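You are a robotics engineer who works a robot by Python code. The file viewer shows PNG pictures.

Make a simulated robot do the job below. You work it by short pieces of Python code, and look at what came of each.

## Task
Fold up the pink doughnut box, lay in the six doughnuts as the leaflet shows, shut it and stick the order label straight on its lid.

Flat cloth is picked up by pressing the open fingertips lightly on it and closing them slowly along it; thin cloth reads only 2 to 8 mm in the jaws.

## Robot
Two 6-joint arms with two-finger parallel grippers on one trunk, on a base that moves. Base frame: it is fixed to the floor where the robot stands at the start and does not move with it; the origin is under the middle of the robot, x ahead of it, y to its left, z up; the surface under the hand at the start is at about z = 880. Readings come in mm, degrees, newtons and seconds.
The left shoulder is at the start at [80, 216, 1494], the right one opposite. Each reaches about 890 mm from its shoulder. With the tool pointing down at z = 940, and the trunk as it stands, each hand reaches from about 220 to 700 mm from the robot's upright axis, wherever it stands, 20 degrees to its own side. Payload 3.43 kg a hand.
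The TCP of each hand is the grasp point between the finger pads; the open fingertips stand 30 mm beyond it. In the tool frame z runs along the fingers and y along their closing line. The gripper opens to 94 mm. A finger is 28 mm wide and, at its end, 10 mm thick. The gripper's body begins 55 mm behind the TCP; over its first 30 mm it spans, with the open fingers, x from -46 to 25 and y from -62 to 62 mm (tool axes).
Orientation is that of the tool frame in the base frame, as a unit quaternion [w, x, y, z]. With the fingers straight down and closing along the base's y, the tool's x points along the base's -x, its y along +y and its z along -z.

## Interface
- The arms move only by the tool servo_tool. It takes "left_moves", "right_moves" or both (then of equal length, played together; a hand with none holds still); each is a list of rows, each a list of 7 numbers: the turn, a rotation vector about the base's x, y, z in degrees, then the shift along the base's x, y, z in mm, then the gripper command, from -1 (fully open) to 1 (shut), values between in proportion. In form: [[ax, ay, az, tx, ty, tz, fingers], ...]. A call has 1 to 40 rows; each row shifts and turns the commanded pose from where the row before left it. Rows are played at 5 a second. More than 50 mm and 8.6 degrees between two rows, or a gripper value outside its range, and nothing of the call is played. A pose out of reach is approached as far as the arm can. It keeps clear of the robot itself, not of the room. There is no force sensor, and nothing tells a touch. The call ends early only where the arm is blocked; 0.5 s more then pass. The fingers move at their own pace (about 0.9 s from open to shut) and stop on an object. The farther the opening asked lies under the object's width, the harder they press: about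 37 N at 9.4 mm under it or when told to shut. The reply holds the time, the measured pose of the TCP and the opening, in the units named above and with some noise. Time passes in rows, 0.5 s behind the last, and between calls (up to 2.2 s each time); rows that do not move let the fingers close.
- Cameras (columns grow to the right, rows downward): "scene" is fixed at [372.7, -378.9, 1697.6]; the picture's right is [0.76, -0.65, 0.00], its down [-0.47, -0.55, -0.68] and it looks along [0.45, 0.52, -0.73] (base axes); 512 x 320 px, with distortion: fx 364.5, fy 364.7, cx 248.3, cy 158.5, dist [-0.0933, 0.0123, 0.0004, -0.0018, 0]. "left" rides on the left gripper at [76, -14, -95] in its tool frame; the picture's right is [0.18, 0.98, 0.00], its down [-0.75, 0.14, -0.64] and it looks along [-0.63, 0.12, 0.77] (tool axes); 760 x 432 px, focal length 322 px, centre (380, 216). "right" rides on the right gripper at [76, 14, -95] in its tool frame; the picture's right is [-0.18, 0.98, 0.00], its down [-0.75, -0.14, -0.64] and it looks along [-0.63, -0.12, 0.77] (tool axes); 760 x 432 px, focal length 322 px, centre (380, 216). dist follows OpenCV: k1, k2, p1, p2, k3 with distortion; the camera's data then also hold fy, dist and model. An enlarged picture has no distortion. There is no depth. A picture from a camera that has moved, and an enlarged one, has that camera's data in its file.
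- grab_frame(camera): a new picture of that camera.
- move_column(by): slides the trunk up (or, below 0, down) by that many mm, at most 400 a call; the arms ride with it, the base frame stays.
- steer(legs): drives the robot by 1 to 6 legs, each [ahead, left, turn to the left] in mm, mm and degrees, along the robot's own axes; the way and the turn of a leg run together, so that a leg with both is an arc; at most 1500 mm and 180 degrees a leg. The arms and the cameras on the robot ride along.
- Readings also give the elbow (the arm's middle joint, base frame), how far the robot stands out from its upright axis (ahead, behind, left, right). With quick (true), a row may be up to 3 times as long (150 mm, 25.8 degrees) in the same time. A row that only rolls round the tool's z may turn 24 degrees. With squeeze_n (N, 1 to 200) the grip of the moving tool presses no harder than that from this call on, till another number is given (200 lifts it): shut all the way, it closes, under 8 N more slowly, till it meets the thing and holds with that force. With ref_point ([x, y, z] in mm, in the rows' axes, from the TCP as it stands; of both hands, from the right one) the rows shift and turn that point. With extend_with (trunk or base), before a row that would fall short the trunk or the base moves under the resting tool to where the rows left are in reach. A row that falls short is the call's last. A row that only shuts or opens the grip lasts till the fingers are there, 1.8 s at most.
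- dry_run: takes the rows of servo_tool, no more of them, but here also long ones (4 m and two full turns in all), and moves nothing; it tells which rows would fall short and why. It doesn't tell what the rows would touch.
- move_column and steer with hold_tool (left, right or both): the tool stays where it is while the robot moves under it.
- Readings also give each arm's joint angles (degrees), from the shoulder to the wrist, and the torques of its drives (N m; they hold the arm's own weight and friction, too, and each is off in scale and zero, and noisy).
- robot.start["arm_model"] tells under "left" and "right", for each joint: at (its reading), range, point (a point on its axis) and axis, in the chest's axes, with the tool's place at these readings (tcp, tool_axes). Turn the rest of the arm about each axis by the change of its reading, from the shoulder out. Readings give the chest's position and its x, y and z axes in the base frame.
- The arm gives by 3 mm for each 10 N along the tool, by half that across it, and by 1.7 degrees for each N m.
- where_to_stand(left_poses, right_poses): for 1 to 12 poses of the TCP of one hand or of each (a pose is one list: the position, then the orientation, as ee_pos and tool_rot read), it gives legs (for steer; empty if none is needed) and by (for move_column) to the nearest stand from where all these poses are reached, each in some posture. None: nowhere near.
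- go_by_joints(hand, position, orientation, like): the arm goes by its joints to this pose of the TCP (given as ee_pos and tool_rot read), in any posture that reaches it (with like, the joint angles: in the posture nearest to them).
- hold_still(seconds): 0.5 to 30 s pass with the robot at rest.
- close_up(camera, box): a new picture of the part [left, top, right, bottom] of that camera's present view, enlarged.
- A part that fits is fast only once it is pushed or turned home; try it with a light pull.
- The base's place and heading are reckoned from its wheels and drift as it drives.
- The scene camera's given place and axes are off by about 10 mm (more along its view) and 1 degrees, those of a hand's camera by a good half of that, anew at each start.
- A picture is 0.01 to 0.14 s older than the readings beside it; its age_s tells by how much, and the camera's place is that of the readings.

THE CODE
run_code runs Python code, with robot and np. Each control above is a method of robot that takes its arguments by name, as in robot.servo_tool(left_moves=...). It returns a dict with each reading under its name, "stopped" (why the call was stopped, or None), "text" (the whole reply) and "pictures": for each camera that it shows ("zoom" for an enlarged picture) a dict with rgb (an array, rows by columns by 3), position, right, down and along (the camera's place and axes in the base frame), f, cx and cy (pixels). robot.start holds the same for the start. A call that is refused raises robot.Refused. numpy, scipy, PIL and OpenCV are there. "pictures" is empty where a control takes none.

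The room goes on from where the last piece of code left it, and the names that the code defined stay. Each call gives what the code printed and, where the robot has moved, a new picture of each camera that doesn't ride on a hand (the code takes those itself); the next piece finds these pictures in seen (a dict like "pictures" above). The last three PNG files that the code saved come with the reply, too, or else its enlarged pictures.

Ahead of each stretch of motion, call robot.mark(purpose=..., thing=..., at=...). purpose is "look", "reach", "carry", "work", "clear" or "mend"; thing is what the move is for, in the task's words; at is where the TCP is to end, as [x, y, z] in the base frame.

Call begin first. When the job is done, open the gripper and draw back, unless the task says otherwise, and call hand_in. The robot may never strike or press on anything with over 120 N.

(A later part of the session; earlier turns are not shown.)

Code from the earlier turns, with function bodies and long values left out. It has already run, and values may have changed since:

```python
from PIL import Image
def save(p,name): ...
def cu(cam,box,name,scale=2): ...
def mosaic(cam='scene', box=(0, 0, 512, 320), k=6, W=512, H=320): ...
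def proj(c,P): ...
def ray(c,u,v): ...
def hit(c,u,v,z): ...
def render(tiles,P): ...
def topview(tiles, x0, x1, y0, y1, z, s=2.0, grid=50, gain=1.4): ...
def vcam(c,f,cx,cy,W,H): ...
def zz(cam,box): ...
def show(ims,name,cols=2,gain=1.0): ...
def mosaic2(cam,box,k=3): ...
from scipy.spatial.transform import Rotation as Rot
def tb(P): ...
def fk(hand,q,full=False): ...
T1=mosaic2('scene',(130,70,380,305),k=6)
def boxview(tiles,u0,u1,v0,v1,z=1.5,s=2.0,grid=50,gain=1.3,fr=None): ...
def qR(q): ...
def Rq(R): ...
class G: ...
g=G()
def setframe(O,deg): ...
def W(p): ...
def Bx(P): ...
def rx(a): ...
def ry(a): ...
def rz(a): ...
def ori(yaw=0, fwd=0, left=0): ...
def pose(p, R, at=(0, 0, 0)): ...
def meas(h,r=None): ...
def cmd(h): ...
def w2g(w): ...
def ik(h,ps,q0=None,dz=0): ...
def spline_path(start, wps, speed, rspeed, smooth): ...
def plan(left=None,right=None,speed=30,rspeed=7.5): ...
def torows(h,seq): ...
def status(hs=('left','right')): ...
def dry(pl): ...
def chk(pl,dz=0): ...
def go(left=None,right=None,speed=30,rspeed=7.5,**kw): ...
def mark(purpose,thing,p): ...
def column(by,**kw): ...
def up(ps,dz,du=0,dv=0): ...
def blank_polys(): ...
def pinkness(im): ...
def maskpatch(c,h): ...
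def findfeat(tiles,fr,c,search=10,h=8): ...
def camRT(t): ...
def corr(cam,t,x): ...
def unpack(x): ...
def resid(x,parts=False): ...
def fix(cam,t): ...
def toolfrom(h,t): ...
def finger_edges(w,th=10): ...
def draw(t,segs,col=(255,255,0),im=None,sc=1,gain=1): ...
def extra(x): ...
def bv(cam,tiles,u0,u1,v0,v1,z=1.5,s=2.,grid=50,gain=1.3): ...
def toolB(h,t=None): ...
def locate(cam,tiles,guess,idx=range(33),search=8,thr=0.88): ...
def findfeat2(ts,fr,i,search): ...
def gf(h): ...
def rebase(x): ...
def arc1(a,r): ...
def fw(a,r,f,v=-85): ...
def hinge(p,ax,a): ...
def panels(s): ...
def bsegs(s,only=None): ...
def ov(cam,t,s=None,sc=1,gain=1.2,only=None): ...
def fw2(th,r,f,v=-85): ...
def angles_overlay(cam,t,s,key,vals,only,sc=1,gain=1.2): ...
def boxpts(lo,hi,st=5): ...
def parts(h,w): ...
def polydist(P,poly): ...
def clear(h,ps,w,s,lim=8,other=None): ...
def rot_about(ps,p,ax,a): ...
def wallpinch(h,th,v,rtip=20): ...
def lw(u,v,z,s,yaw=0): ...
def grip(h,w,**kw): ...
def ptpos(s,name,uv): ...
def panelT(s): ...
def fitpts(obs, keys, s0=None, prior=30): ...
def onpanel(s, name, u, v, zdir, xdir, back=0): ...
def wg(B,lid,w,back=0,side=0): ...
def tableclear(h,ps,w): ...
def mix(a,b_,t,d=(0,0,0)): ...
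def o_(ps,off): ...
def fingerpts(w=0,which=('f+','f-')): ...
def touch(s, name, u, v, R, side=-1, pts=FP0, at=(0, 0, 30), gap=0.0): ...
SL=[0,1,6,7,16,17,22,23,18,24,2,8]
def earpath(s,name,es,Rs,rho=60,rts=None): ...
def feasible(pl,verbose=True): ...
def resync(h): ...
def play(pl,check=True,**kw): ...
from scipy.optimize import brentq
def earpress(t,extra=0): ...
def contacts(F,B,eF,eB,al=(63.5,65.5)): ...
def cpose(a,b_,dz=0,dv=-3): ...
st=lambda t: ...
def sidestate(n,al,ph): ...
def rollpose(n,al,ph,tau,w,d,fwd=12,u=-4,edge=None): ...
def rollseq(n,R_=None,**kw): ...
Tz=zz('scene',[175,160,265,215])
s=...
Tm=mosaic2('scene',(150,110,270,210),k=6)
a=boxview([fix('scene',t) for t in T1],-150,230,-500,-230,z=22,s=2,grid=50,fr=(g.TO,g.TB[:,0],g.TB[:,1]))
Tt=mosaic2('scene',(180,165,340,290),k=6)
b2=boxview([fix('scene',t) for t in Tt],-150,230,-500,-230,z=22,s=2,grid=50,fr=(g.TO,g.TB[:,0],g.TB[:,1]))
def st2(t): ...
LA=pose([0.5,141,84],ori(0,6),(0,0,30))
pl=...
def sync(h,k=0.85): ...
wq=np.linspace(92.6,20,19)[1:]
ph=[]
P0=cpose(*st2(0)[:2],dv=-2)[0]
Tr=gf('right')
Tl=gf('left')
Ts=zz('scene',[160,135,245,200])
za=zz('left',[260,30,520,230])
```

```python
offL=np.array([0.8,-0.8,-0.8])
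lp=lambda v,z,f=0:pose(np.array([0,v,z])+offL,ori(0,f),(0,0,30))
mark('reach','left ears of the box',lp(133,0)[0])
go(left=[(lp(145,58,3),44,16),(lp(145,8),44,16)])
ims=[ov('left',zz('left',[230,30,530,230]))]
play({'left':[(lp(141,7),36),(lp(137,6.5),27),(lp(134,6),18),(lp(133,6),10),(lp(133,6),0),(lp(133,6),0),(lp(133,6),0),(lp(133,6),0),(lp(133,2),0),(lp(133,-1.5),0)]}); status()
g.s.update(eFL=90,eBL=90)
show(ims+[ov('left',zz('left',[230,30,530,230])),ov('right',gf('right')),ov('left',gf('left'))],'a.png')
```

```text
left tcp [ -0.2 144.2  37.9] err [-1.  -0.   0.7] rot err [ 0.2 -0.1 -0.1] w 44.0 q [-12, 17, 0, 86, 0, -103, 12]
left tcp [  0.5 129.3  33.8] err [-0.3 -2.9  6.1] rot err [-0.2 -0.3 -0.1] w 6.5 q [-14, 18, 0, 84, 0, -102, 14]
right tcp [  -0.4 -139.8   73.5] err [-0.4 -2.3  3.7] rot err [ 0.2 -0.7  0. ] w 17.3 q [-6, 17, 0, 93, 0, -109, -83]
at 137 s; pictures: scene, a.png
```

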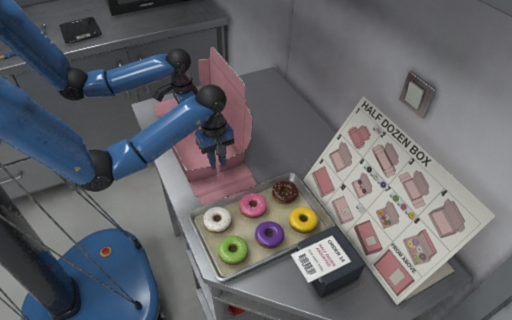

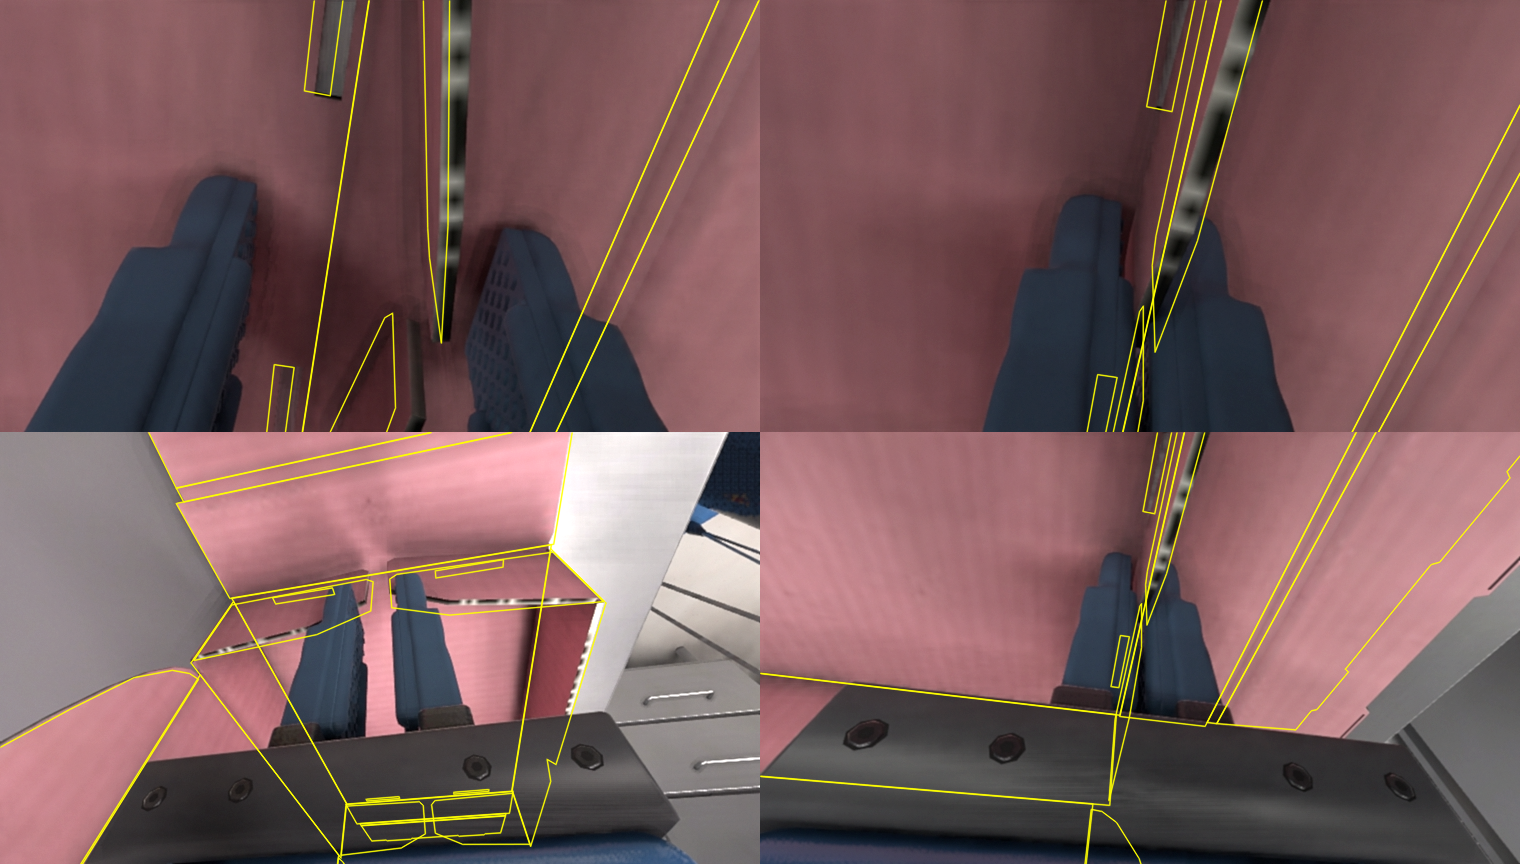

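```python
c=cmd('right')
mark('clear','right ears of the box',[0,-180,110])
pl=plan(right=[(up(c,10,0,-2),24,6),(pose([0,-146,72],ori(80,4,3),(0,0,30)),18),(pose([-4,-185,88],ori(45,10,15),(0,0,30)),0)],speed=22); play(pl); status()
g.s.update(eFR=78,eBR=78,eFL=92,eBL=92,iL=22)
Tm=mosaic2('scene',(150,110,270,210),k=6); x=locate('scene',Tm,(0,0,0),idx=SL,search=5)
show([ov('right',gf('right')),ov('left',gf('left')),ov('scene',zz('scene',[140,60,300,200]),sc=1.4)],'a.png')
```

```text
left tcp [ -0.  129.6  35.6] err [-0.8 -2.6  7.9] rot err [-0.2 -0.5 -0.1] w 6.5 q [-14, 18, 0, 85, 0, -102, 14]
right tcp [  -9.5 -193.5  115.6] err [-0.3 -0.8 -1. ] rot err [ 0.1 -0.2 -0. ] w 0.0 q [8, 12, 0, 106, 17, -109, -44]
Traceback (most recent call last):
  File "code81", line 6, in <module>
    Tm=mosaic2('scene',(150,110,270,210),k=6); x=locate('scene',Tm,(0,0,0),idx=SL,search=5)
                                                 ~~~~~~^^^^^^^^^^^^^^^^^^^^^^^^^^^^^^^^^^^^
  File "code19", line 19, in locate
    s=least_squares(lambda x:(a@rz(x[2])[:2,:2].T+x[:2]-bb).ravel(),np.array(guess,float),loss='cauchy',f_scale=0.5)
  File "code19", line 19, in <lambda>
    s=least_squares(lambda x:(a@rz(x[2])[:2,:2].T+x[:2]-bb).ravel(),np.array(guess,float),loss='cauchy',f_scale=0.5)
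                              ~^~~~~~~~~~~~~~~~~~
ValueError: matmul: Input operand 1 has a mismatch in its core dimension 0, with gufunc signature (n?,k),(k,m?)->(n?,m?) (size 2 is different from 0)
at 140 s; pictures: scene, 682_zoom.png, 683_zoom.png, 684_zoom.png
```

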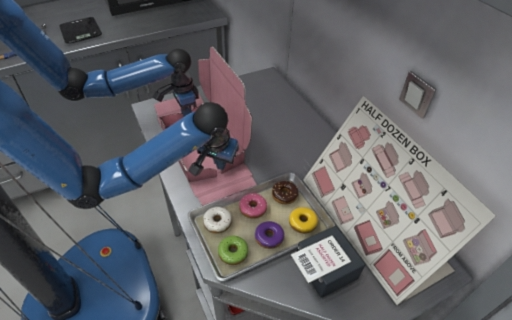

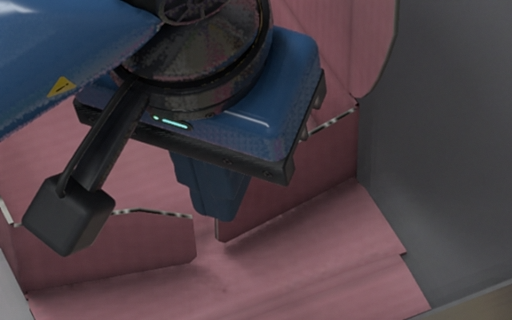

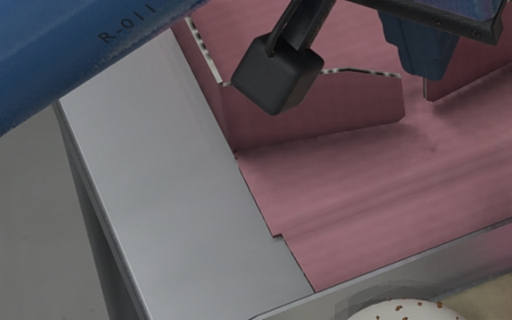

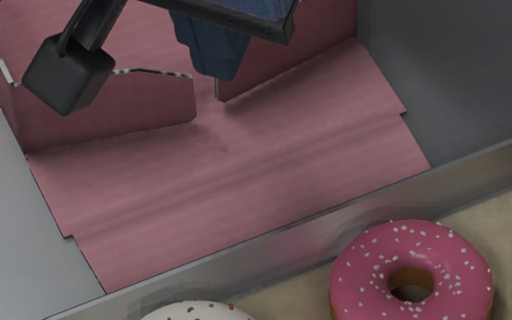

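```python
c=cmd('left'); L0p=up(c,7.5); g.Lpress=up(c,0,0,65)
PIV=[0,143+65,3]
Lup=rot_about(up(L0p,1,0,65),PIV,[1,0,0],-9.5)
wl=[(L0p,0,5),(up(L0p,1,0,25),0,10),(rot_about(up(L0p,1,0,65),PIV,[1,0,0],-3),0,10),(Lup,0,3)]
RSO=pose([-4,-282+65,34],ori(0,12,40),(0,0,30))
wr=[(pose([-4,-215,96],ori(15,12,32),(0,0,30)),0,8),(pose([-4,-226,75],ori(0,12,40),(0,0,30)),0,8),(RSO,0,12)]
pl=plan(left=wl,right=wr,rspeed=4); feasible(pl)
mark('carry','pink doughnut box',Lup[0])
play(pl); status()
rebase([0,65,0]); g.s.update(roll=-9,z=22,sL=9)
Tr=gf('right'); Ts=zz('scene',[135,70,285,200]); Tl=gf('left')
show([ov('right',Tr),ov('left',Tl),ov('scene',Ts,sc=1.4)],'a.png')
```

```text
left 18 rows; ik err 0.0 margin 12 min [ -13   16    0   83    0 -103    2] max [   0   18    0   87   10 -101   13]
right 18 rows; ik err 0.0 margin 6 min [   9   12    0   86   19 -109  -42] max [  24   14    0  105   43 -100   -8]
left tcp [  0.6 202.9  36.7] err [-0.2  0.1 -0.9] rot err [ 0.3 -0.  -0.3] w 6.5 q [-1, 16, 0, 88, 10, -103, 3]
right tcp [ -11.3 -236.    57. ] err [-1.1 -0.2  0.5] rot err [-0.   0.  -0.2] w 0.0 q [24, 12, 0, 87, 42, -100, -12]
at 145 s; pictures: scene, a.png
```

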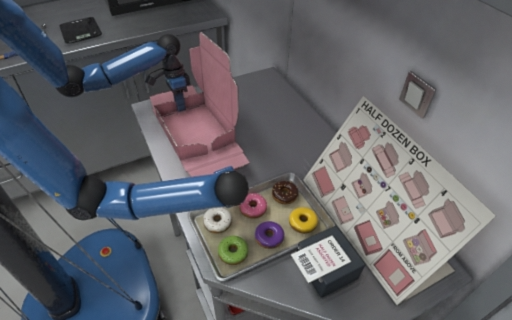

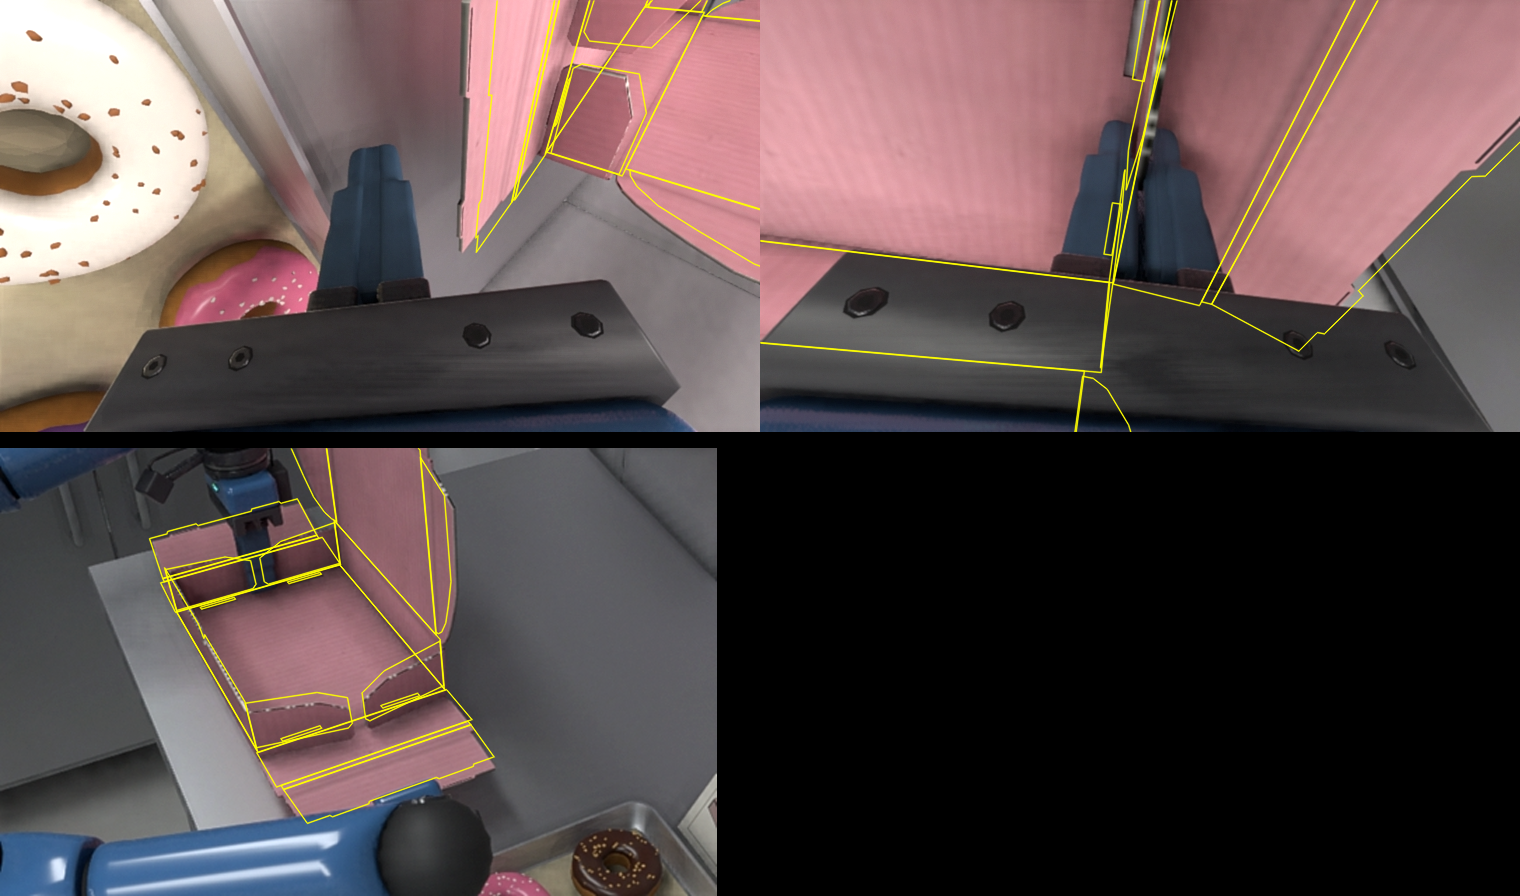

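```python
za=zz('right',[400,60,660,260]); zs=zz('scene',[165,130,255,200])
show([ov('right',za),ov('scene',zs,sc=1.4)],'a.png')
```

```text
at 145 s; pictures: a.png
```

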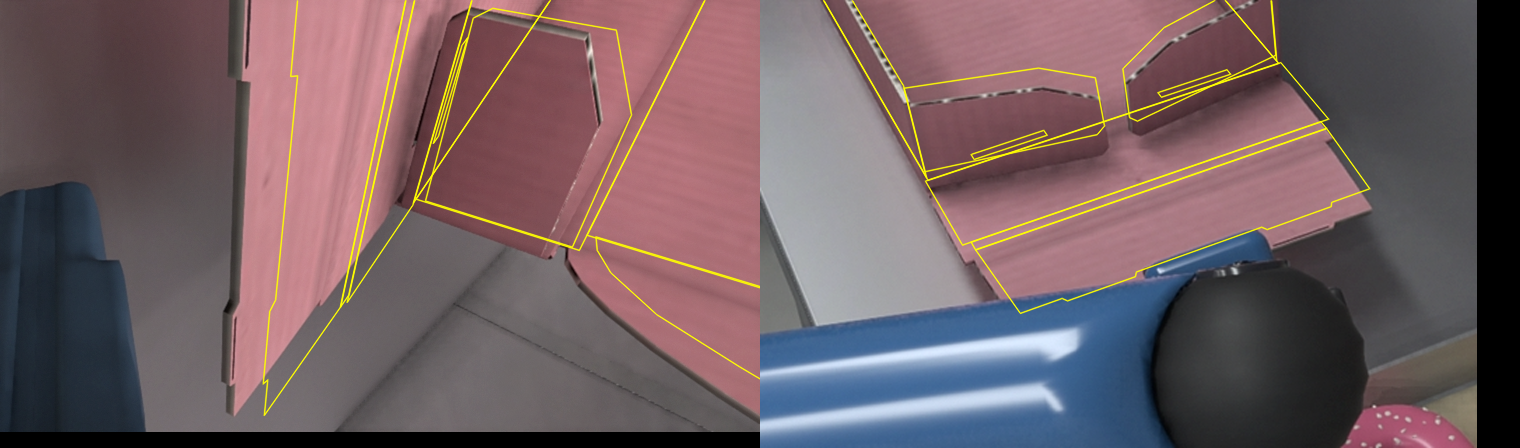

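```python
s=fitpts([('right',za,1,[('iR',(83.6,-246.8,1.2),(234,415)),('iR',(-30,-246.8,1.2),(251,82)),('iR',(30,-246.8,1.2),(241,301)),('B',(142.5,-133.5,-1),(551,259)),('eBR',(136,-193.5),(600,123)),('eBR',(124.3,-218),(589,35))]),
 ('scene',zs,1.4,[('iR',(83.6,-246.8,1.2),(1371-760,209)),('sR',(-90.5,-189.5,1.2),(965-760,263)),('sR',(90.5,-189.5,1.2),(1330-760,138)),('F',(-142,-133.5),(906-760,102)),('eFR',(-136,-193.5),(1043-760,88)),('eFR',(-124.3,-218),(1100-760,99)),('eBR',(124.3,-218),(1127-760,81))]),
 ('scene',Ts,1.4,[('iL',(-83.6,246.8,1),(150,539-448)),('F',(-142,133.5),(166,569-448))]),
 ('left',Tl,1,[('base',(-29.2,129.5,1.2),(1130-760,77))])],['u','v','z','yaw','roll','pitch','F','B','sR','iR','eFR','eBR','iL'])
print(panels(s)['iR'].round(1)[[1,5,6,10]],panels(s)['base'].round(1))
```

```text
{'u': -1.0, 'v': -5.19, 'z': 20.36, 'yaw': -0.2, 'roll': -7.64, 'pitch': 0.44, 'F': 88.81, 'B': 87.82, 'sR': -1.01, 'iR': 3.0, 'eFR': 75.85, 'eBR': 78.5, 'iL': 17.69} res [ 0.2 -0.3  0.1 -1.3 -0.1 -0.6 -0.4 -0.2  0.9 -0.3  0.2  0.2  0.7 -0.4  0.  -0.3  0.8  0.1  0.5 -0.   0.   0.   0.1 -0.   0.1  0.6  0.  -0.  -0.5  0.2 -1.7
  0.3]
[[ -85.2 -249.2   55.7]
 [ -31.6 -249.4   55.3]
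 [  28.4 -249.6   54.8]
 [  82.  -249.8   54.4]] [[ -90.6 -139.2   40.3]
 [ -90.   129.8    4.2]
 [  88.6  129.2    2.8]
 [  88.  -139.8   38.9]]
at 145 s; pictures: none, as the robot has not moved
```

```python
rebase([-1,-6,-0.2]); g.s=dict(F=88.8,B=87.8,lid=0,wL=36,eFR=76,eBR=78.5,eFL=88,eBL=88,iL=18)
def fingershape(w,sg):
    prof=[(0,30),(6,30)]+[(6+4*np.sin(a),26+4*np.cos(a)) for a in np.linspace(0.2,1.57,7)]+[(10,z) for z in np.arange(24,10,-2.)]+[(13,z) for z in np.arange(10,-50,-3.)]+[(y,30) for y in (1.5,3,4.5)]+[(0,z) for z in np.arange(28,10,-2.)]+[(-2.2,z) for z in np.arange(9,-45,-2.)]
    return np.array([(x_,sg*(w/2+y),z) for y,z in prof for x_ in (-13.5,-7,0,7,13.5)])
def sgap(ps,pts,s,name):
    # signed gap between finger points and the panel's outer face (only points over the panel)
    T=np.linalg.inv(panelT(s)[name]); P=pts@ps[1].T+ps[0]; Q=P@T[:3,:3].T+T[:3,3]
    lo,hi={'s':(135.7,189.5),'i':(195.7,246.8)}[name[0]]; m=(np.abs(Q[:,1])>=lo)&(np.abs(Q[:,1])<=hi)&(Q[:,2]<14)
    return (-Q[m,2]).min() if m.any() else 30.
def rolled(s,n,rho):
    sv=1 if n=='L' else -1; R=rx(sv*rho); p=np.array([0,-sv*135.7,0]); o=p-R@p
    return {**s,'roll':sv*rho,'v':o[1],'z':o[2]}
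def r_edge(n,rho,al,ph,tau,w=0,fwd=12,u=-3,dz=0):
    sv=1 if n=='L' else -1; s=rolled(sidestate(n,al,ph),n,rho); p=(panelT(s)['i'+n]@[u,sv*246.8,0,1])[:3]+[0,0,dz]
    return pose(p,ori(0,fwd,-sv*tau),(0,-sv*(w/2+13),5)),w,s
def r_tip(n,al,ph,tau,w,d=26,fwd=12,u=-3):
    sv=1 if n=='L' else -1; s=sidestate(n,al,ph); T=panelT(s)['i'+n]; p=(T@[u,sv*(195.7+d),0,1])[:3]; R=ori(0,fwd,-sv*tau)
    f=lambda o:pose(p-o*T[:3,2],R,(0,-sv*(w/2+8),28)); o=brentq(lambda o:sgap(f(o),fingershape(w,-sv),s,'i'+n),-8,20)
    return f(o),w,s
def r_two(n,al,ph,w,r=None,tau=None,fwd=12,u=-3):
    sv=1 if n=='L' else -1; s=sidestate(n,al,ph); T=panelT(s)['s'+n]
    def f(r,tau):
        R=ori(0,fwd,-sv*tau); p=(T@[u,sv*(135.7+r),0,1])[:3]; ps=pose(p,R,(0,sv*w/2,30))
        gp=sgap(ps,fingershape(w,sv),s,'s'+n); return (ps[0]+gp*T[:3,2],R)
    if tau is None: tau=brentq(lambda t:sgap(f(r,t),fingershape(w,-sv),s,'i'+n),0,85)
    else:
        r=52
        while r>9 and sgap(f(r,tau),fingershape(w,-sv),s,'i'+n)>0: r-=0.25
    return f(r,tau),w,s
def rollplan(n,rho0):
    A=[r_edge(n,rho0*(1-t),21*t,16*t,40) for t in (0,1/3,2/3,1)]
    B=[r_tip(n,30,22,46,0),r_tip(n,39,30,52,8),r_tip(n,48,41,56,14),r_tip(n,56,53,60,20),r_two(n,63,66,20,r=46),r_two(n,72,77,20,r=46),r_two(n,81,87,23.5,r=46),r_two(n,89,98,27,r=46)]
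    C=[r_two(n,90.5,ph,w,tau=t) for ph,w,t in((112,27,10),(126,27,5),(138,27,2),(148,27,0),(156,23.5,0),(163,20,0))]
    return A,B,C
A,B_,C=rollplan('R',7.64); q=None
for ps,w,s in A+B_+C:
    q,e=ik('right',ps,q); tau=np.degrees(np.arctan2(ps[1][1,2],-ps[1][2,2]))
    print(round(s['sR']),round(2*s['iR']),'tau %.0f'%tau,w,'P',(ps[0]+ps[1]@[0,w/2,30]).round(1)[1:],'O',(ps[0]+ps[1]@[0,-w/2,30]).round(1)[1:],q.round()[[3,4,5]],round(e,1),[c for c in clear('right',ps,w,s,9,other=('left',meas('left'),7)) if c[0]!='f'],'body z',round((parts('right',w)['body']@ps[1].T+ps[0])[:,2].min()))
```

```text
Traceback (most recent call last):
  File "code85", line 36, in <module>
    A,B_,C=rollplan('R',7.64); q=None
           ~~~~~~~~^^^^^^^^^^
  File "code85", line 33, in rollplan
    B=[r_tip(n,30,22,46,0),r_tip(n,39,30,52,8),r_tip(n,48,41,56,14),r_tip(n,56,53,60,20),r_two(n,63,66,20,r=46),r_two(n,72,77,20,r=46),r_two(n,81,87,23.5,r=46),r_two(n,89,98,27,r=46)]
                                                                                         ~~~~~^^^^^^^^^^^^^^^^^
  File "code85", line 26, in r_two
    if tau is None: tau=brentq(lambda t:sgap(f(r,t),fingershape(w,-sv),s,'i'+n),0,85)
                        ~~~~~~^^^^^^^^^^^^^^^^^^^^^^^^^^^^^^^^^^^^^^^^^^^^^^^^^^^^^^^
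ValueError: f(a) and f(b) must have different signs
at 145 s; pictures: none, as the robot has not moved
```

```python
def r_two(n,al,ph,w,r=None,tau=None,fwd=12,u=-3):
    sv=1 if n=='L' else -1; s=sidestate(n,al,ph); T=panelT(s)['s'+n]
    def f(r,tau):
        R=ori(0,fwd,-sv*tau); p=(T@[u,sv*(135.7+r),0,1])[:3]; ps=pose(p,R,(0,sv*w/2,30))
        gp=sgap(ps,fingershape(w,sv),s,'s'+n); gp=gp if gp<20 else 0
        return (ps[0]+gp*T[:3,2],R)
    if tau is None:
        tau=85.
        while tau>0 and sgap(f(r,tau),fingershape(w,-sv),s,'i'+n)>0: tau-=0.5
    else:
        r=52
        while r>9 and sgap(f(r,tau),fingershape(w,-sv),s,'i'+n)>0: r-=0.25
    return f(r,tau),w,s
def showplan(h,n,L):
    q=None; sv=1 if n=='L' else -1; oh='left' if h=='right' else 'right'
    for ps,w,s in L:
        q,e=ik(h,ps,q); tau=abs(np.degrees(np.arctan2(ps[1][1,2],-ps[1][2,2])))
        print(round(s['s'+n]),round(2*s['i'+n]),'tau %.0f'%tau,w,'P',(ps[0]+ps[1]@[0,-sv*w/2,30]).round(1)[1:],'O',(ps[0]+ps[1]@[0,sv*w/2,30]).round(1)[1:],q.round()[[3,4,5]],round(e,1),[c for c in clear(h,ps,w,s,9,other=(oh,meas(oh),7)) if c[0]!='f'],'body z',round((parts(h,w)['body']@ps[1].T+ps[0])[:,2].min()))
A,B_,C=rollplan('R',7.64); showplan('right','R',A+B_+C)
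```

```text
0 0 tau 40 0 P [-237.6   23.8] O [-237.6   23.8] [ 87.  42. -96.] 0.0 ['hands 335'] body z 49
7 5 tau 40 0 P [-236.5   25.2] O [-236.5   25.2] [ 88.  42. -96.] 0.0 ['hands 334'] body z 50
14 11 tau 40 0 P [-232.9   26.1] O [-232.9   26.1] [ 88.  42. -96.] 0.0 ['hands 330'] body z 51
21 16 tau 40 0 P [-227.1   26.2] O [-227.1   26.2] [ 89.  42. -96.] 0.0 ['hands 325'] body z 51
30 22 tau 46 0 P [-210.4   43. ] O [-210.4   43. ] [ 89.  48. -97.] 0.0 ['hands 305'] body z 58
39 30 tau 52 8 P [-197.5   55.4] O [-202.4   49.1] [ 88.  53. -97.] 0.0 ['hands 291'] body z 58
48 41 tau 56 14 P [-182.    65.1] O [-189.8   53.5] [ 87.  57. -96.] 0.0 ['hands 275'] body z 58
56 53 tau 60 20 P [-165.7   70.4] O [-175.7   53.1] [ 85.  61. -95.] 0.0 ['hands 259'] body z 54
63 66 tau 85 20 P [-158.    60.5] O [-159.8   40.6] [ 58.  83. -95.] 0.0 ['body~table 4', 'hands 255'] body z 4
72 77 tau 74 20 P [-147.9   63.1] O [-153.3   43.9] [ 72.  74. -93.] 0.0 ['hands 243'] body z 22
81 87 tau 52 23.5 P [-131.5   64.7] O [-146.    46.1] [ 91.  53. -91.] 0.0 ['hands 224'] body z 61
89 98 tau 30 27 P [-115.5   60.4] O [-139.    47.1] [101.  29. -94.] 0.0 ['hands 208'] body z 95
90 112 tau 10 27 P [-110.4   53.9] O [-137.    49.2] [103.   7. -98.] 0.0 ['hands 188'] body z 119
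90 126 tau 5 27 P [-109.9   47.1] O [-136.8   44.7] [101.   2. -99.] 0.0 ['hands 179'] body z 119
90 138 tau 2 27 P [-109.7   39.2] O [-136.7   38.2] [100.  -2. -98.] 0.0 ['hands 173'] body z 115
90 148 tau 0 27 P [-111.7   33. ] O [-138.7   33. ] [ 99.  -4. -98.] 0.0 ['hands 171'] body z 111
90 156 tau 0 23.5 P [-115.2   29.7] O [-138.7   29.7] [ 98.  -4. -97.] 0.0 ['hands 173'] body z 108
90 163 tau 0 20 P [-118.7   27.7] O [-138.7   27.7] [ 98.  -4. -97.] 0.0 ['hands 174'] body z 106
at 145 s; pictures: none, as the robot has not moved
```

```python
def rollplan(n,rho0,**kw):
    A=[r_edge(n,rho0*(1-t),21*t,16*t,40,**kw) for t in (0,1/3,2/3,1)]
    B=[r_tip(n,30,22,46,0,**kw),r_tip(n,39,30,52,12,**kw),r_tip(n,48,41,58,24,**kw),r_tip(n,55,54,62,33,d=27,**kw),r_two(n,62,73,33,r=46,**kw),r_two(n,71,81,33,r=46,**kw),r_two(n,81,89,33,r=46,**kw),r_two(n,89,98,33,r=46,**kw)]
    C=[r_two(n,90.5,ph,w,tau=t,**kw) for ph,w,t in((112,33,10),(126,29,5),(138,29,2),(147,29,0),(153,29,0),(156,29,0))]
    return A,B,C
A,B_,C=rollplan('R',7.64); showplan('right','R',A+B_+C)
```

```text
0 0 tau 40 0 P [-237.6   23.8] O [-237.6   23.8] [ 87.  42. -96.] 0.0 ['hands 335'] body z 49
7 5 tau 40 0 P [-236.5   25.2] O [-236.5   25.2] [ 88.  42. -96.] 0.0 ['hands 334'] body z 50
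14 11 tau 40 0 P [-232.9   26.1] O [-232.9   26.1] [ 88.  42. -96.] 0.0 ['hands 330'] body z 51
21 16 tau 40 0 P [-227.1   26.2] O [-227.1   26.2] [ 89.  42. -96.] 0.0 ['hands 325'] body z 51
30 22 tau 46 0 P [-210.4   43. ] O [-210.4   43. ] [ 89.  48. -97.] 0.0 ['hands 305'] body z 58
39 30 tau 52 12 P [-197.5   55.4] O [-204.9   46. ] [ 87.  53. -97.] 0.0 ['hands 291'] body z 56
48 41 tau 58 24 P [-181.8   65. ] O [-194.5   44.7] [ 84.  59. -96.] 0.0 ['hands 275'] body z 50
55 54 tau 62 33 P [-166.    70.8] O [-181.5   41.7] [ 82.  63. -95.] 0.0 ['hands 259'] body z 45
62 73 tau 70 33 P [-148.7   71.4] O [-160.    40.4] [ 77.  70. -93.] 0.0 ['hands 243'] body z 32
71 81 tau 55 33 P [-134.4   70.8] O [-153.4   43.8] [ 89.  56. -92.] 0.0 ['hands 227'] body z 58
81 89 tau 38 33 P [-119.6   66.8] O [-145.4   46.2] [ 99.  38. -92.] 0.0 ['hands 211'] body z 84
89 98 tau 22 33 P [-108.2   59.8] O [-138.7   47.2] [103.  21. -95.] 0.0 ['hands 201'] body z 105
90 112 tau 10 33 P [-104.5   51.7] O [-137.   46.] [102.   7. -98.] 0.0 ['hands 185'] body z 116
90 126 tau 5 29 P [-107.9   45.7] O [-136.8   43.2] [101.   2. -99.] 0.0 ['hands 178'] body z 117
90 138 tau 2 29 P [-109.   38.] O [-138.   37.] [100.  -2. -98.] 0.0 ['hands 173'] body z 113
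90 147 tau 0 29 P [-109.7   31. ] O [-138.7   31. ] [ 98.  -4. -98.] 0.0 ['hands 170'] body z 109
90 153 tau 0 29 P [-109.8   22.7] O [-138.8   22.7] [ 97.  -4. -96.] 0.0 ['hands 170'] body z 101
90 156 tau 0 29 P [-109.8   17.5] O [-138.8   17.5] [ 97.  -4. -95.] 0.0 ['hands 170'] body z 95
at 145 s; pictures: none, as the robot has not moved
```

```python
print(sync('right',0.6)); offR=np.zeros(3)
B_[4]=r_two('R',63,78,33,r=46); B_[5]=r_two('R',72,83,33,r=46)
ent=r_edge('R',7.64,0,0,40,dz=-5)[0]
mark('reach','right side wall of the box',ent[0])
go(right=[(up(ent,0,0,-16),0,14),(ent,0,8)])
c=cmd('left'); PIV=[1,149,3]; Llev=up(rot_about(c,PIV,[1,0,0],9.5),-1)
print(Llev[0],Llev[1].round(3))
seqL=[(mix(c,Llev,t),0) for t in (0.12,0.28,0.44,0.6,0.76,0.9,1)]+[(up(Llev,-3.5),0),(up(Llev,-7),0)]
ts=[0,0.1,0.3,0.5,0.7,0.88,1,1,1]
seqR=[(r_edge('R',7.64*(1-t),21*t,16*t,40)[0],0) for t in ts]
mark('work','right side wall of the box',B_[1][0][0])
play({'left':seqL,'right':seqR}); status()
s1=A[-1][2]
show([ov('right',gf('right'),s1),ov('left',gf('left'),s1),ov('scene',zz('scene',[150,110,260,200]),s1,sc=1.4)],'a.png')
```

```text
[-0.6 -1.   0.8]
right tcp [  -3.6 -256.2   39. ] err [ 0.5  0.3 -2.3] rot err [-0.   0.1 -0.1] w 0.0 q [19, 10, 0, 86, 42, -95, -9]
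[  1.3  138.21  35.2 ] [[-1. -0.  0.]
 [-0.  1.  0.]
 [-0. -0. -1.]]
left tcp [  1.5 135.9  35.6] err [ 0.2 -2.4  7.4] rot err [-0.2 -0.3 -0.1] w 6.6 q [-6, 16, 0, 87, 0, -103, 6]
right tcp [  -4.2 -246.7   47.9] err [-0.1 -0.7 -0.8] rot err [ 0.1  0.2 -0.1] w 0.0 q [17, 10, 0, 88, 42, -95, -7]
at 149 s; pictures: scene, a.png
```

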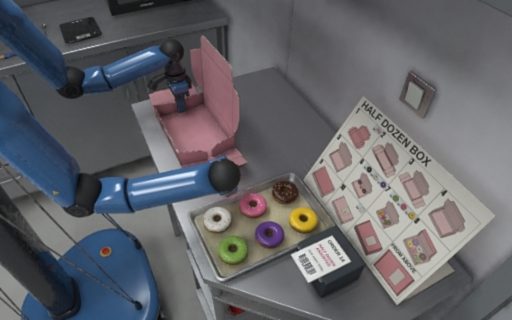

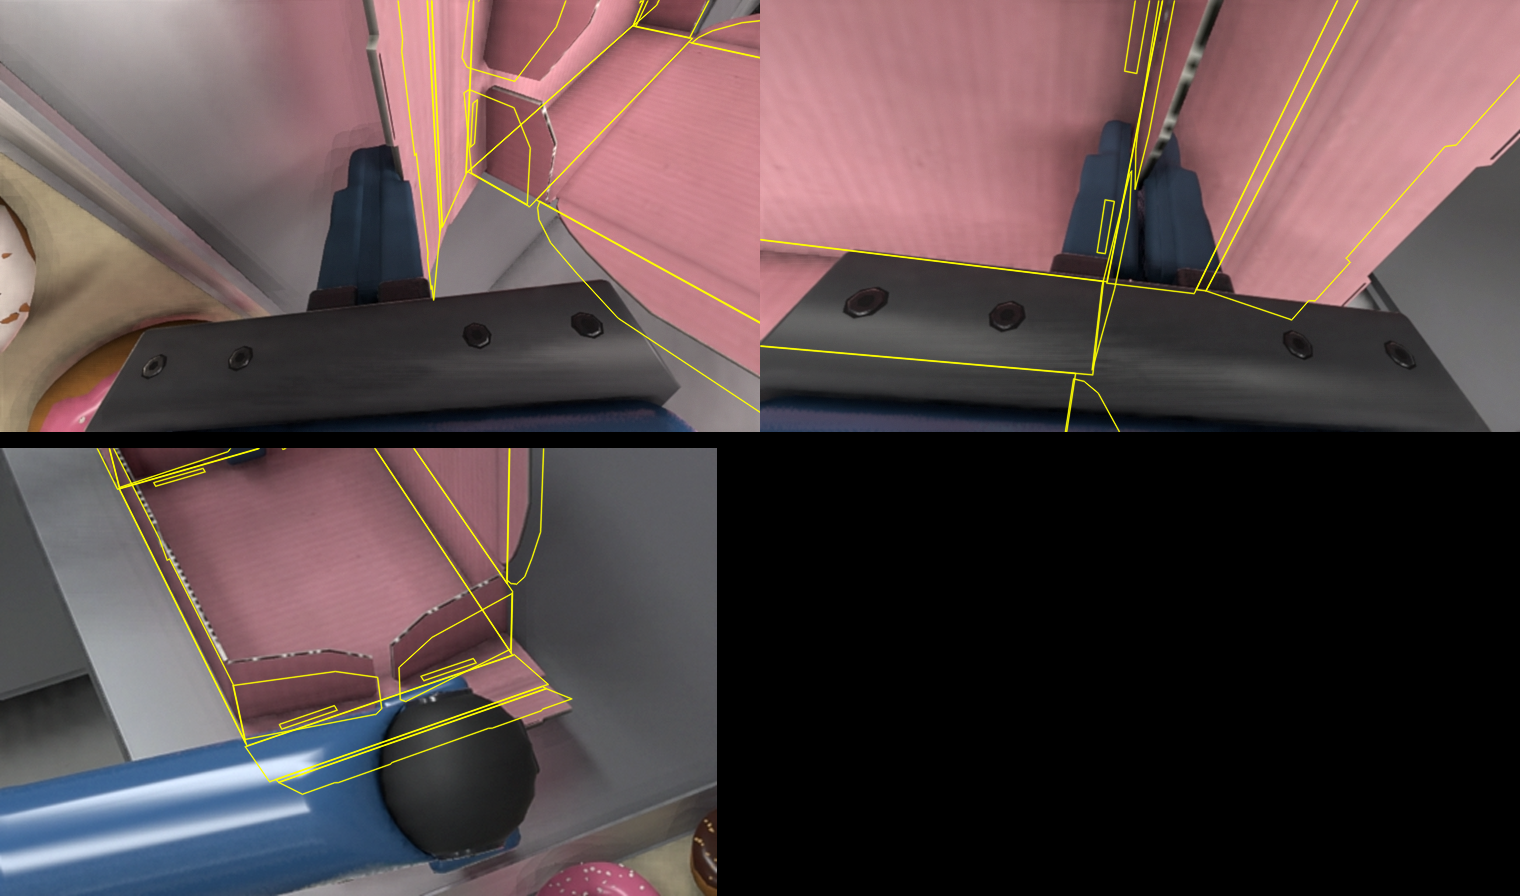

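```python
import inspect
status()
print(g.s)
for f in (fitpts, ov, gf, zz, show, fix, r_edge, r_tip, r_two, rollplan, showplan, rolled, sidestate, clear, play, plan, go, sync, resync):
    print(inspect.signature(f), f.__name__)
ts=gf('scene'); tl=gf('left'); tr=gf('right')
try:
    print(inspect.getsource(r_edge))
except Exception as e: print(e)
```

```text
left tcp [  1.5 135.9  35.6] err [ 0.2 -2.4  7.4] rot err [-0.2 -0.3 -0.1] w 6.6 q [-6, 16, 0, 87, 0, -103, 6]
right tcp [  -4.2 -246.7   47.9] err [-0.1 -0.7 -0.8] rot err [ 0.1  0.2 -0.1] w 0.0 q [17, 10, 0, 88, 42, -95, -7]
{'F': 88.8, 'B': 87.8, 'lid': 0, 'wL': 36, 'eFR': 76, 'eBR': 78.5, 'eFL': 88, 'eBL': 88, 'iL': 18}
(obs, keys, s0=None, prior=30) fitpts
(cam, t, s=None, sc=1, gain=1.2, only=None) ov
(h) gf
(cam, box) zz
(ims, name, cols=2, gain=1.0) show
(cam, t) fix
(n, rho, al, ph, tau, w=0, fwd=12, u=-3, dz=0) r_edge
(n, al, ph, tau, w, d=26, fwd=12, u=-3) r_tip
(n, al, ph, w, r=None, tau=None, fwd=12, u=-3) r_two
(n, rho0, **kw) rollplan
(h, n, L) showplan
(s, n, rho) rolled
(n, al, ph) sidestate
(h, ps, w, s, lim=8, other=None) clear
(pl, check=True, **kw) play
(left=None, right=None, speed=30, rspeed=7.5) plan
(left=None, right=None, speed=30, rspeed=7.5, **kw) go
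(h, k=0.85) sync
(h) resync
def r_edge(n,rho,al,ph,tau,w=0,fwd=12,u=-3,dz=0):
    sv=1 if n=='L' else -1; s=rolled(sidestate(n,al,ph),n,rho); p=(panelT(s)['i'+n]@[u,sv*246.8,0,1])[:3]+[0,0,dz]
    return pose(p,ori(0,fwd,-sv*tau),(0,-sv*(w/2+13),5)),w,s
at 149 s; pictures: none, as the robot has not moved
```

```python
show([ov('scene',ts,rolled(sidestate('R',21,16),'R',0),sc=2)],'a.png',1)
```

```text
at 149 s; pictures: a.png
```

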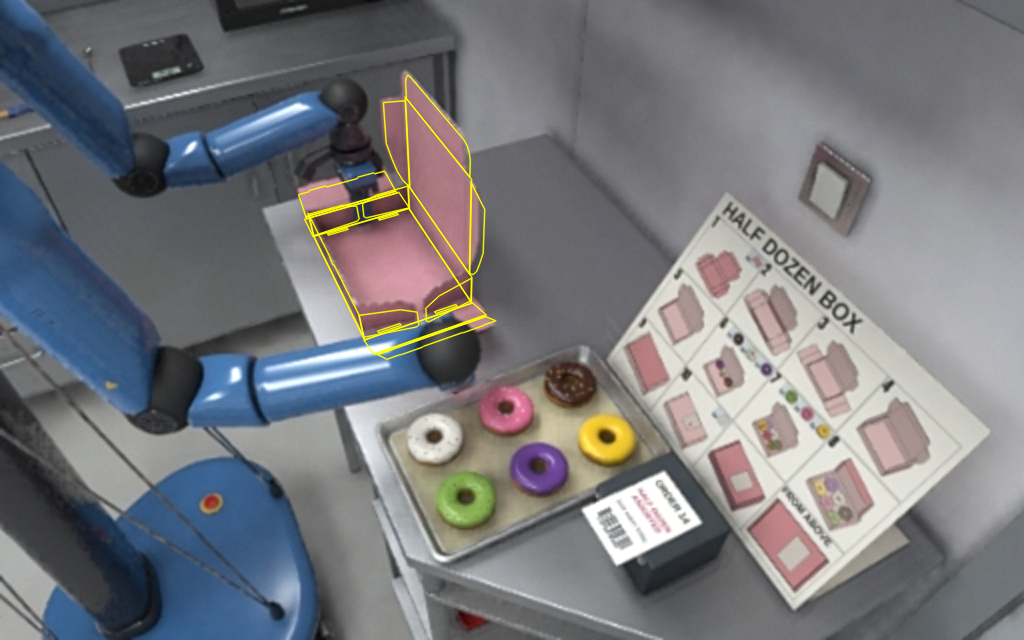

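```python
s=rolled(sidestate('R',21,16),'R',0)
show([ov('right',tr,s,sc=2)],'a.png',1)
show([ov('left',tl,s,sc=2)],'b.png',1)
```

```text
at 149 s; pictures: a.png, b.png
```

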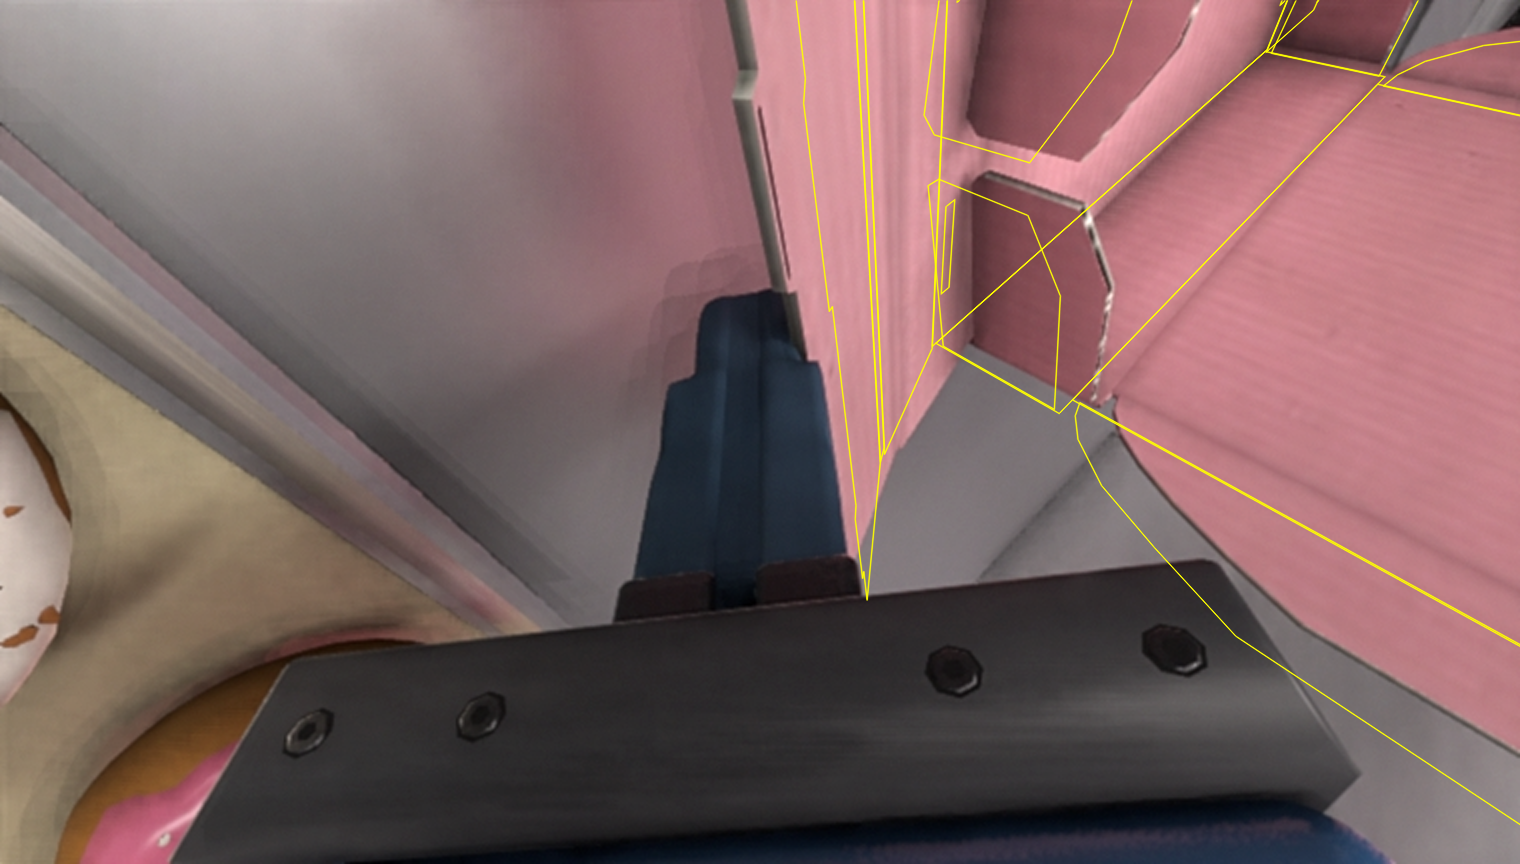

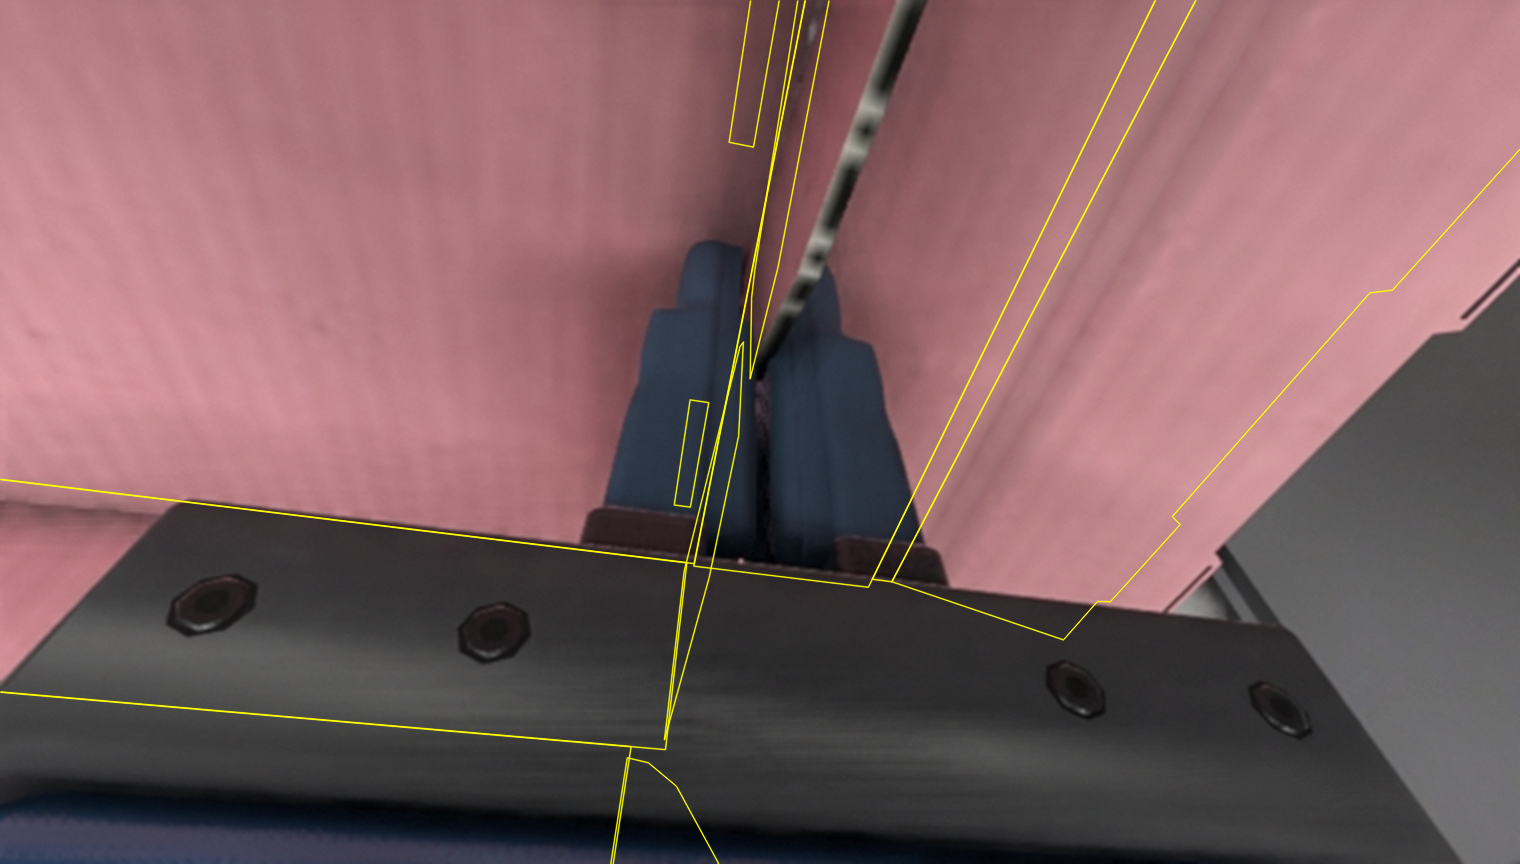

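```python
z1=zz('scene',[140,25,268,105]); z2=zz('scene',[140,105,268,185])
show([z1],'a.png',1,1.3); show([z2],'b.png',1,1.3)
show([np.array(Image.fromarray(tr['rgb']).resize((1520,864),Image.LANCZOS))],'c.png',1,1.2)
print(z1['rgb'].shape)
```

```text
(320, 512, 3)
at 149 s; pictures: a.png, b.png, c.png
```

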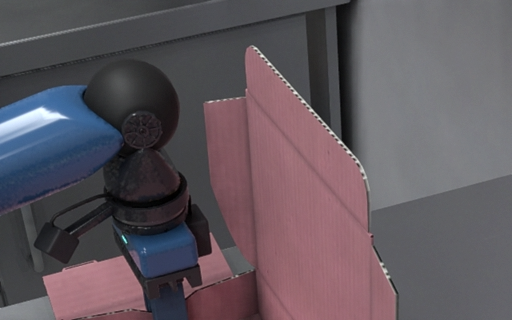

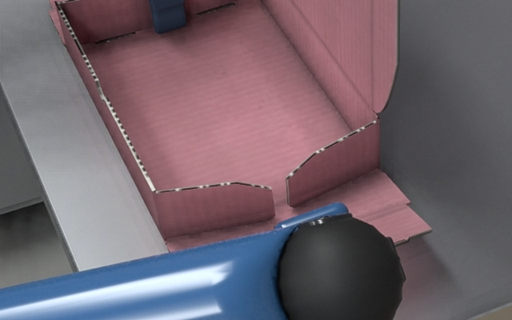

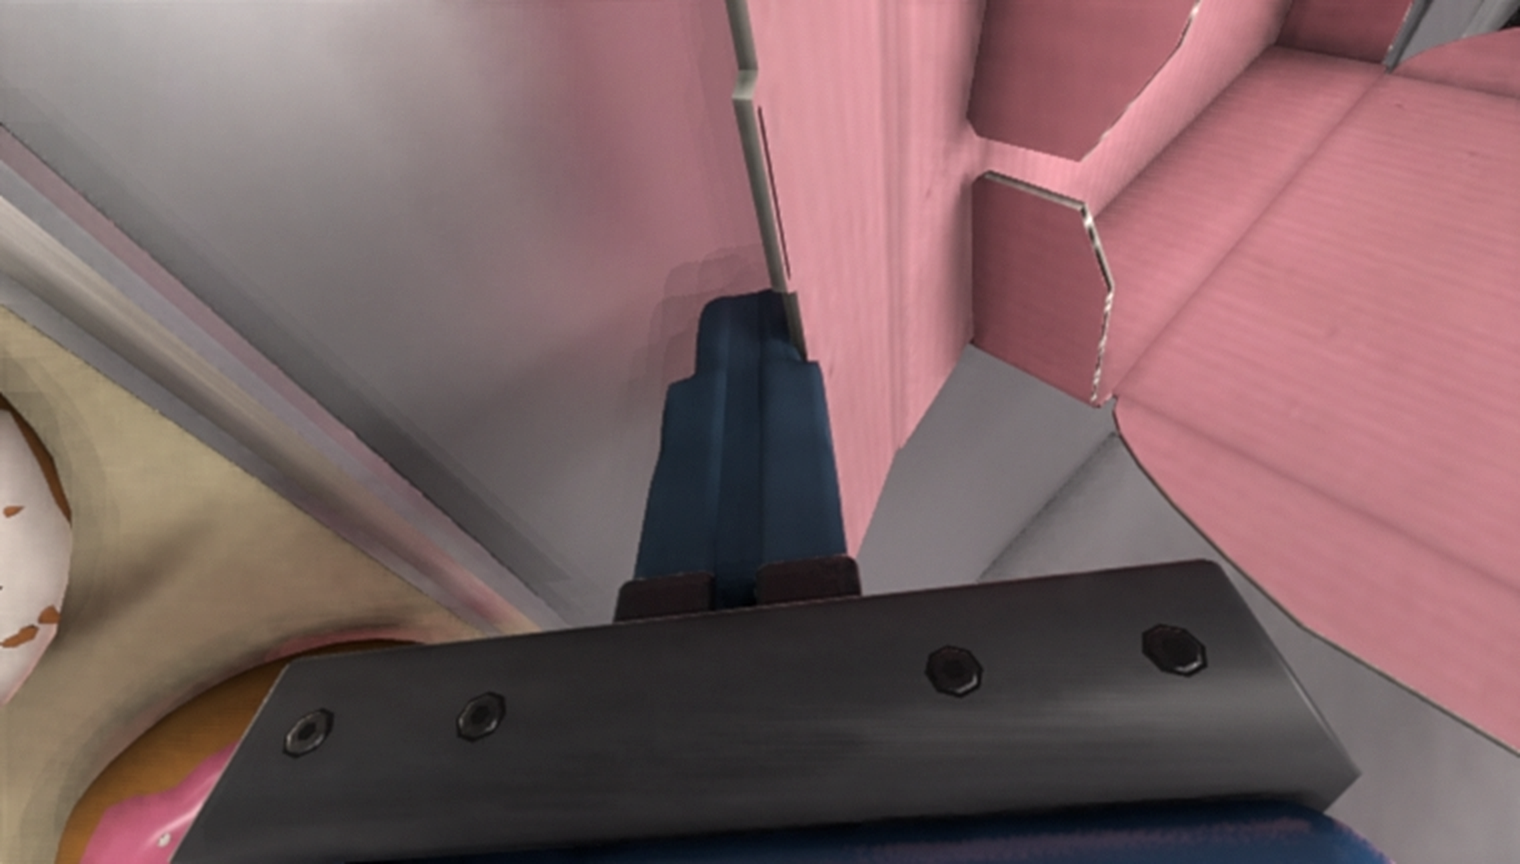

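```python
obs=[('right',tr,2,[('eBR',(92.5,-133),(972,343)),('eBR',(124.3,-218),(1085,208)),('eBR',(136,-193.5),(1111,287)),('eBR',(96.5,-218),(988,174)),
 ('eFR',(-124.3,-218),(1080,160)),('eFR',(-96.5,-218),(975,133)),('B',(142.5,-133.5),(1100,405)),('B',(142.5,133.5),(1388,68)),
 ('iR',(-63,-249.5),(742,97)),('iR',(-31.5,-249.5),(778,288)),('sR',(90.5,-189.5),(903,447))]),
 ('scene',z2,1,[('F',(-142,-133.5),(157,192)),('eFR',(-124.3,-218),(272,189)),('eBR',(124.3,-218),(287,178)),('B',(142.5,-133.5),(378,120)),('iR',(83.6,-246.8),(431,229)),('sR',(90.5,-189.5),(411,202)),('sR',(90.5,-135.7),(381,169)),('F',(-142,133.5),(57,2))])]
s1=fitpts(obs,['u','v','z','yaw','roll','pitch','F','B','eFR','eBR','sR','iR','tR'],rolled(sidestate('R',15,10),'R',3))
show([ov('right',tr,s1,sc=2)],'a.png',1); show([ov('scene',z2,s1,sc=2),ov('scene',z1,s1,sc=2)],'b.png',1)
```

```text
{'u': 1.38, 'v': 9.14, 'z': 2.48, 'yaw': 0.04, 'roll': -2.29, 'pitch': -0.29, 'F': 89.97, 'B': 87.94, 'eFR': 77.19, 'eBR': 79.09, 'sR': 11.45, 'iR': 3.42, 'tR': 5.79} res [ 1.6  0.5 -0.2 -0.5  0.4 -0.1 -0.1 -0.2 -0.5 -0.4  0.3 -0.5 -0.2  0.8 -0.1 -0.3  0.1 -0.6  0.6  0.1 -0.2 -0.2 -0.5 -0.   0.5  0.1  0.5  0.4  0.8 -1.5  1.5
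  0.6 -0.4 -0.3  0.9  1.4 -0.5 -0.1]
at 149 s; pictures: a.png, b.png
```

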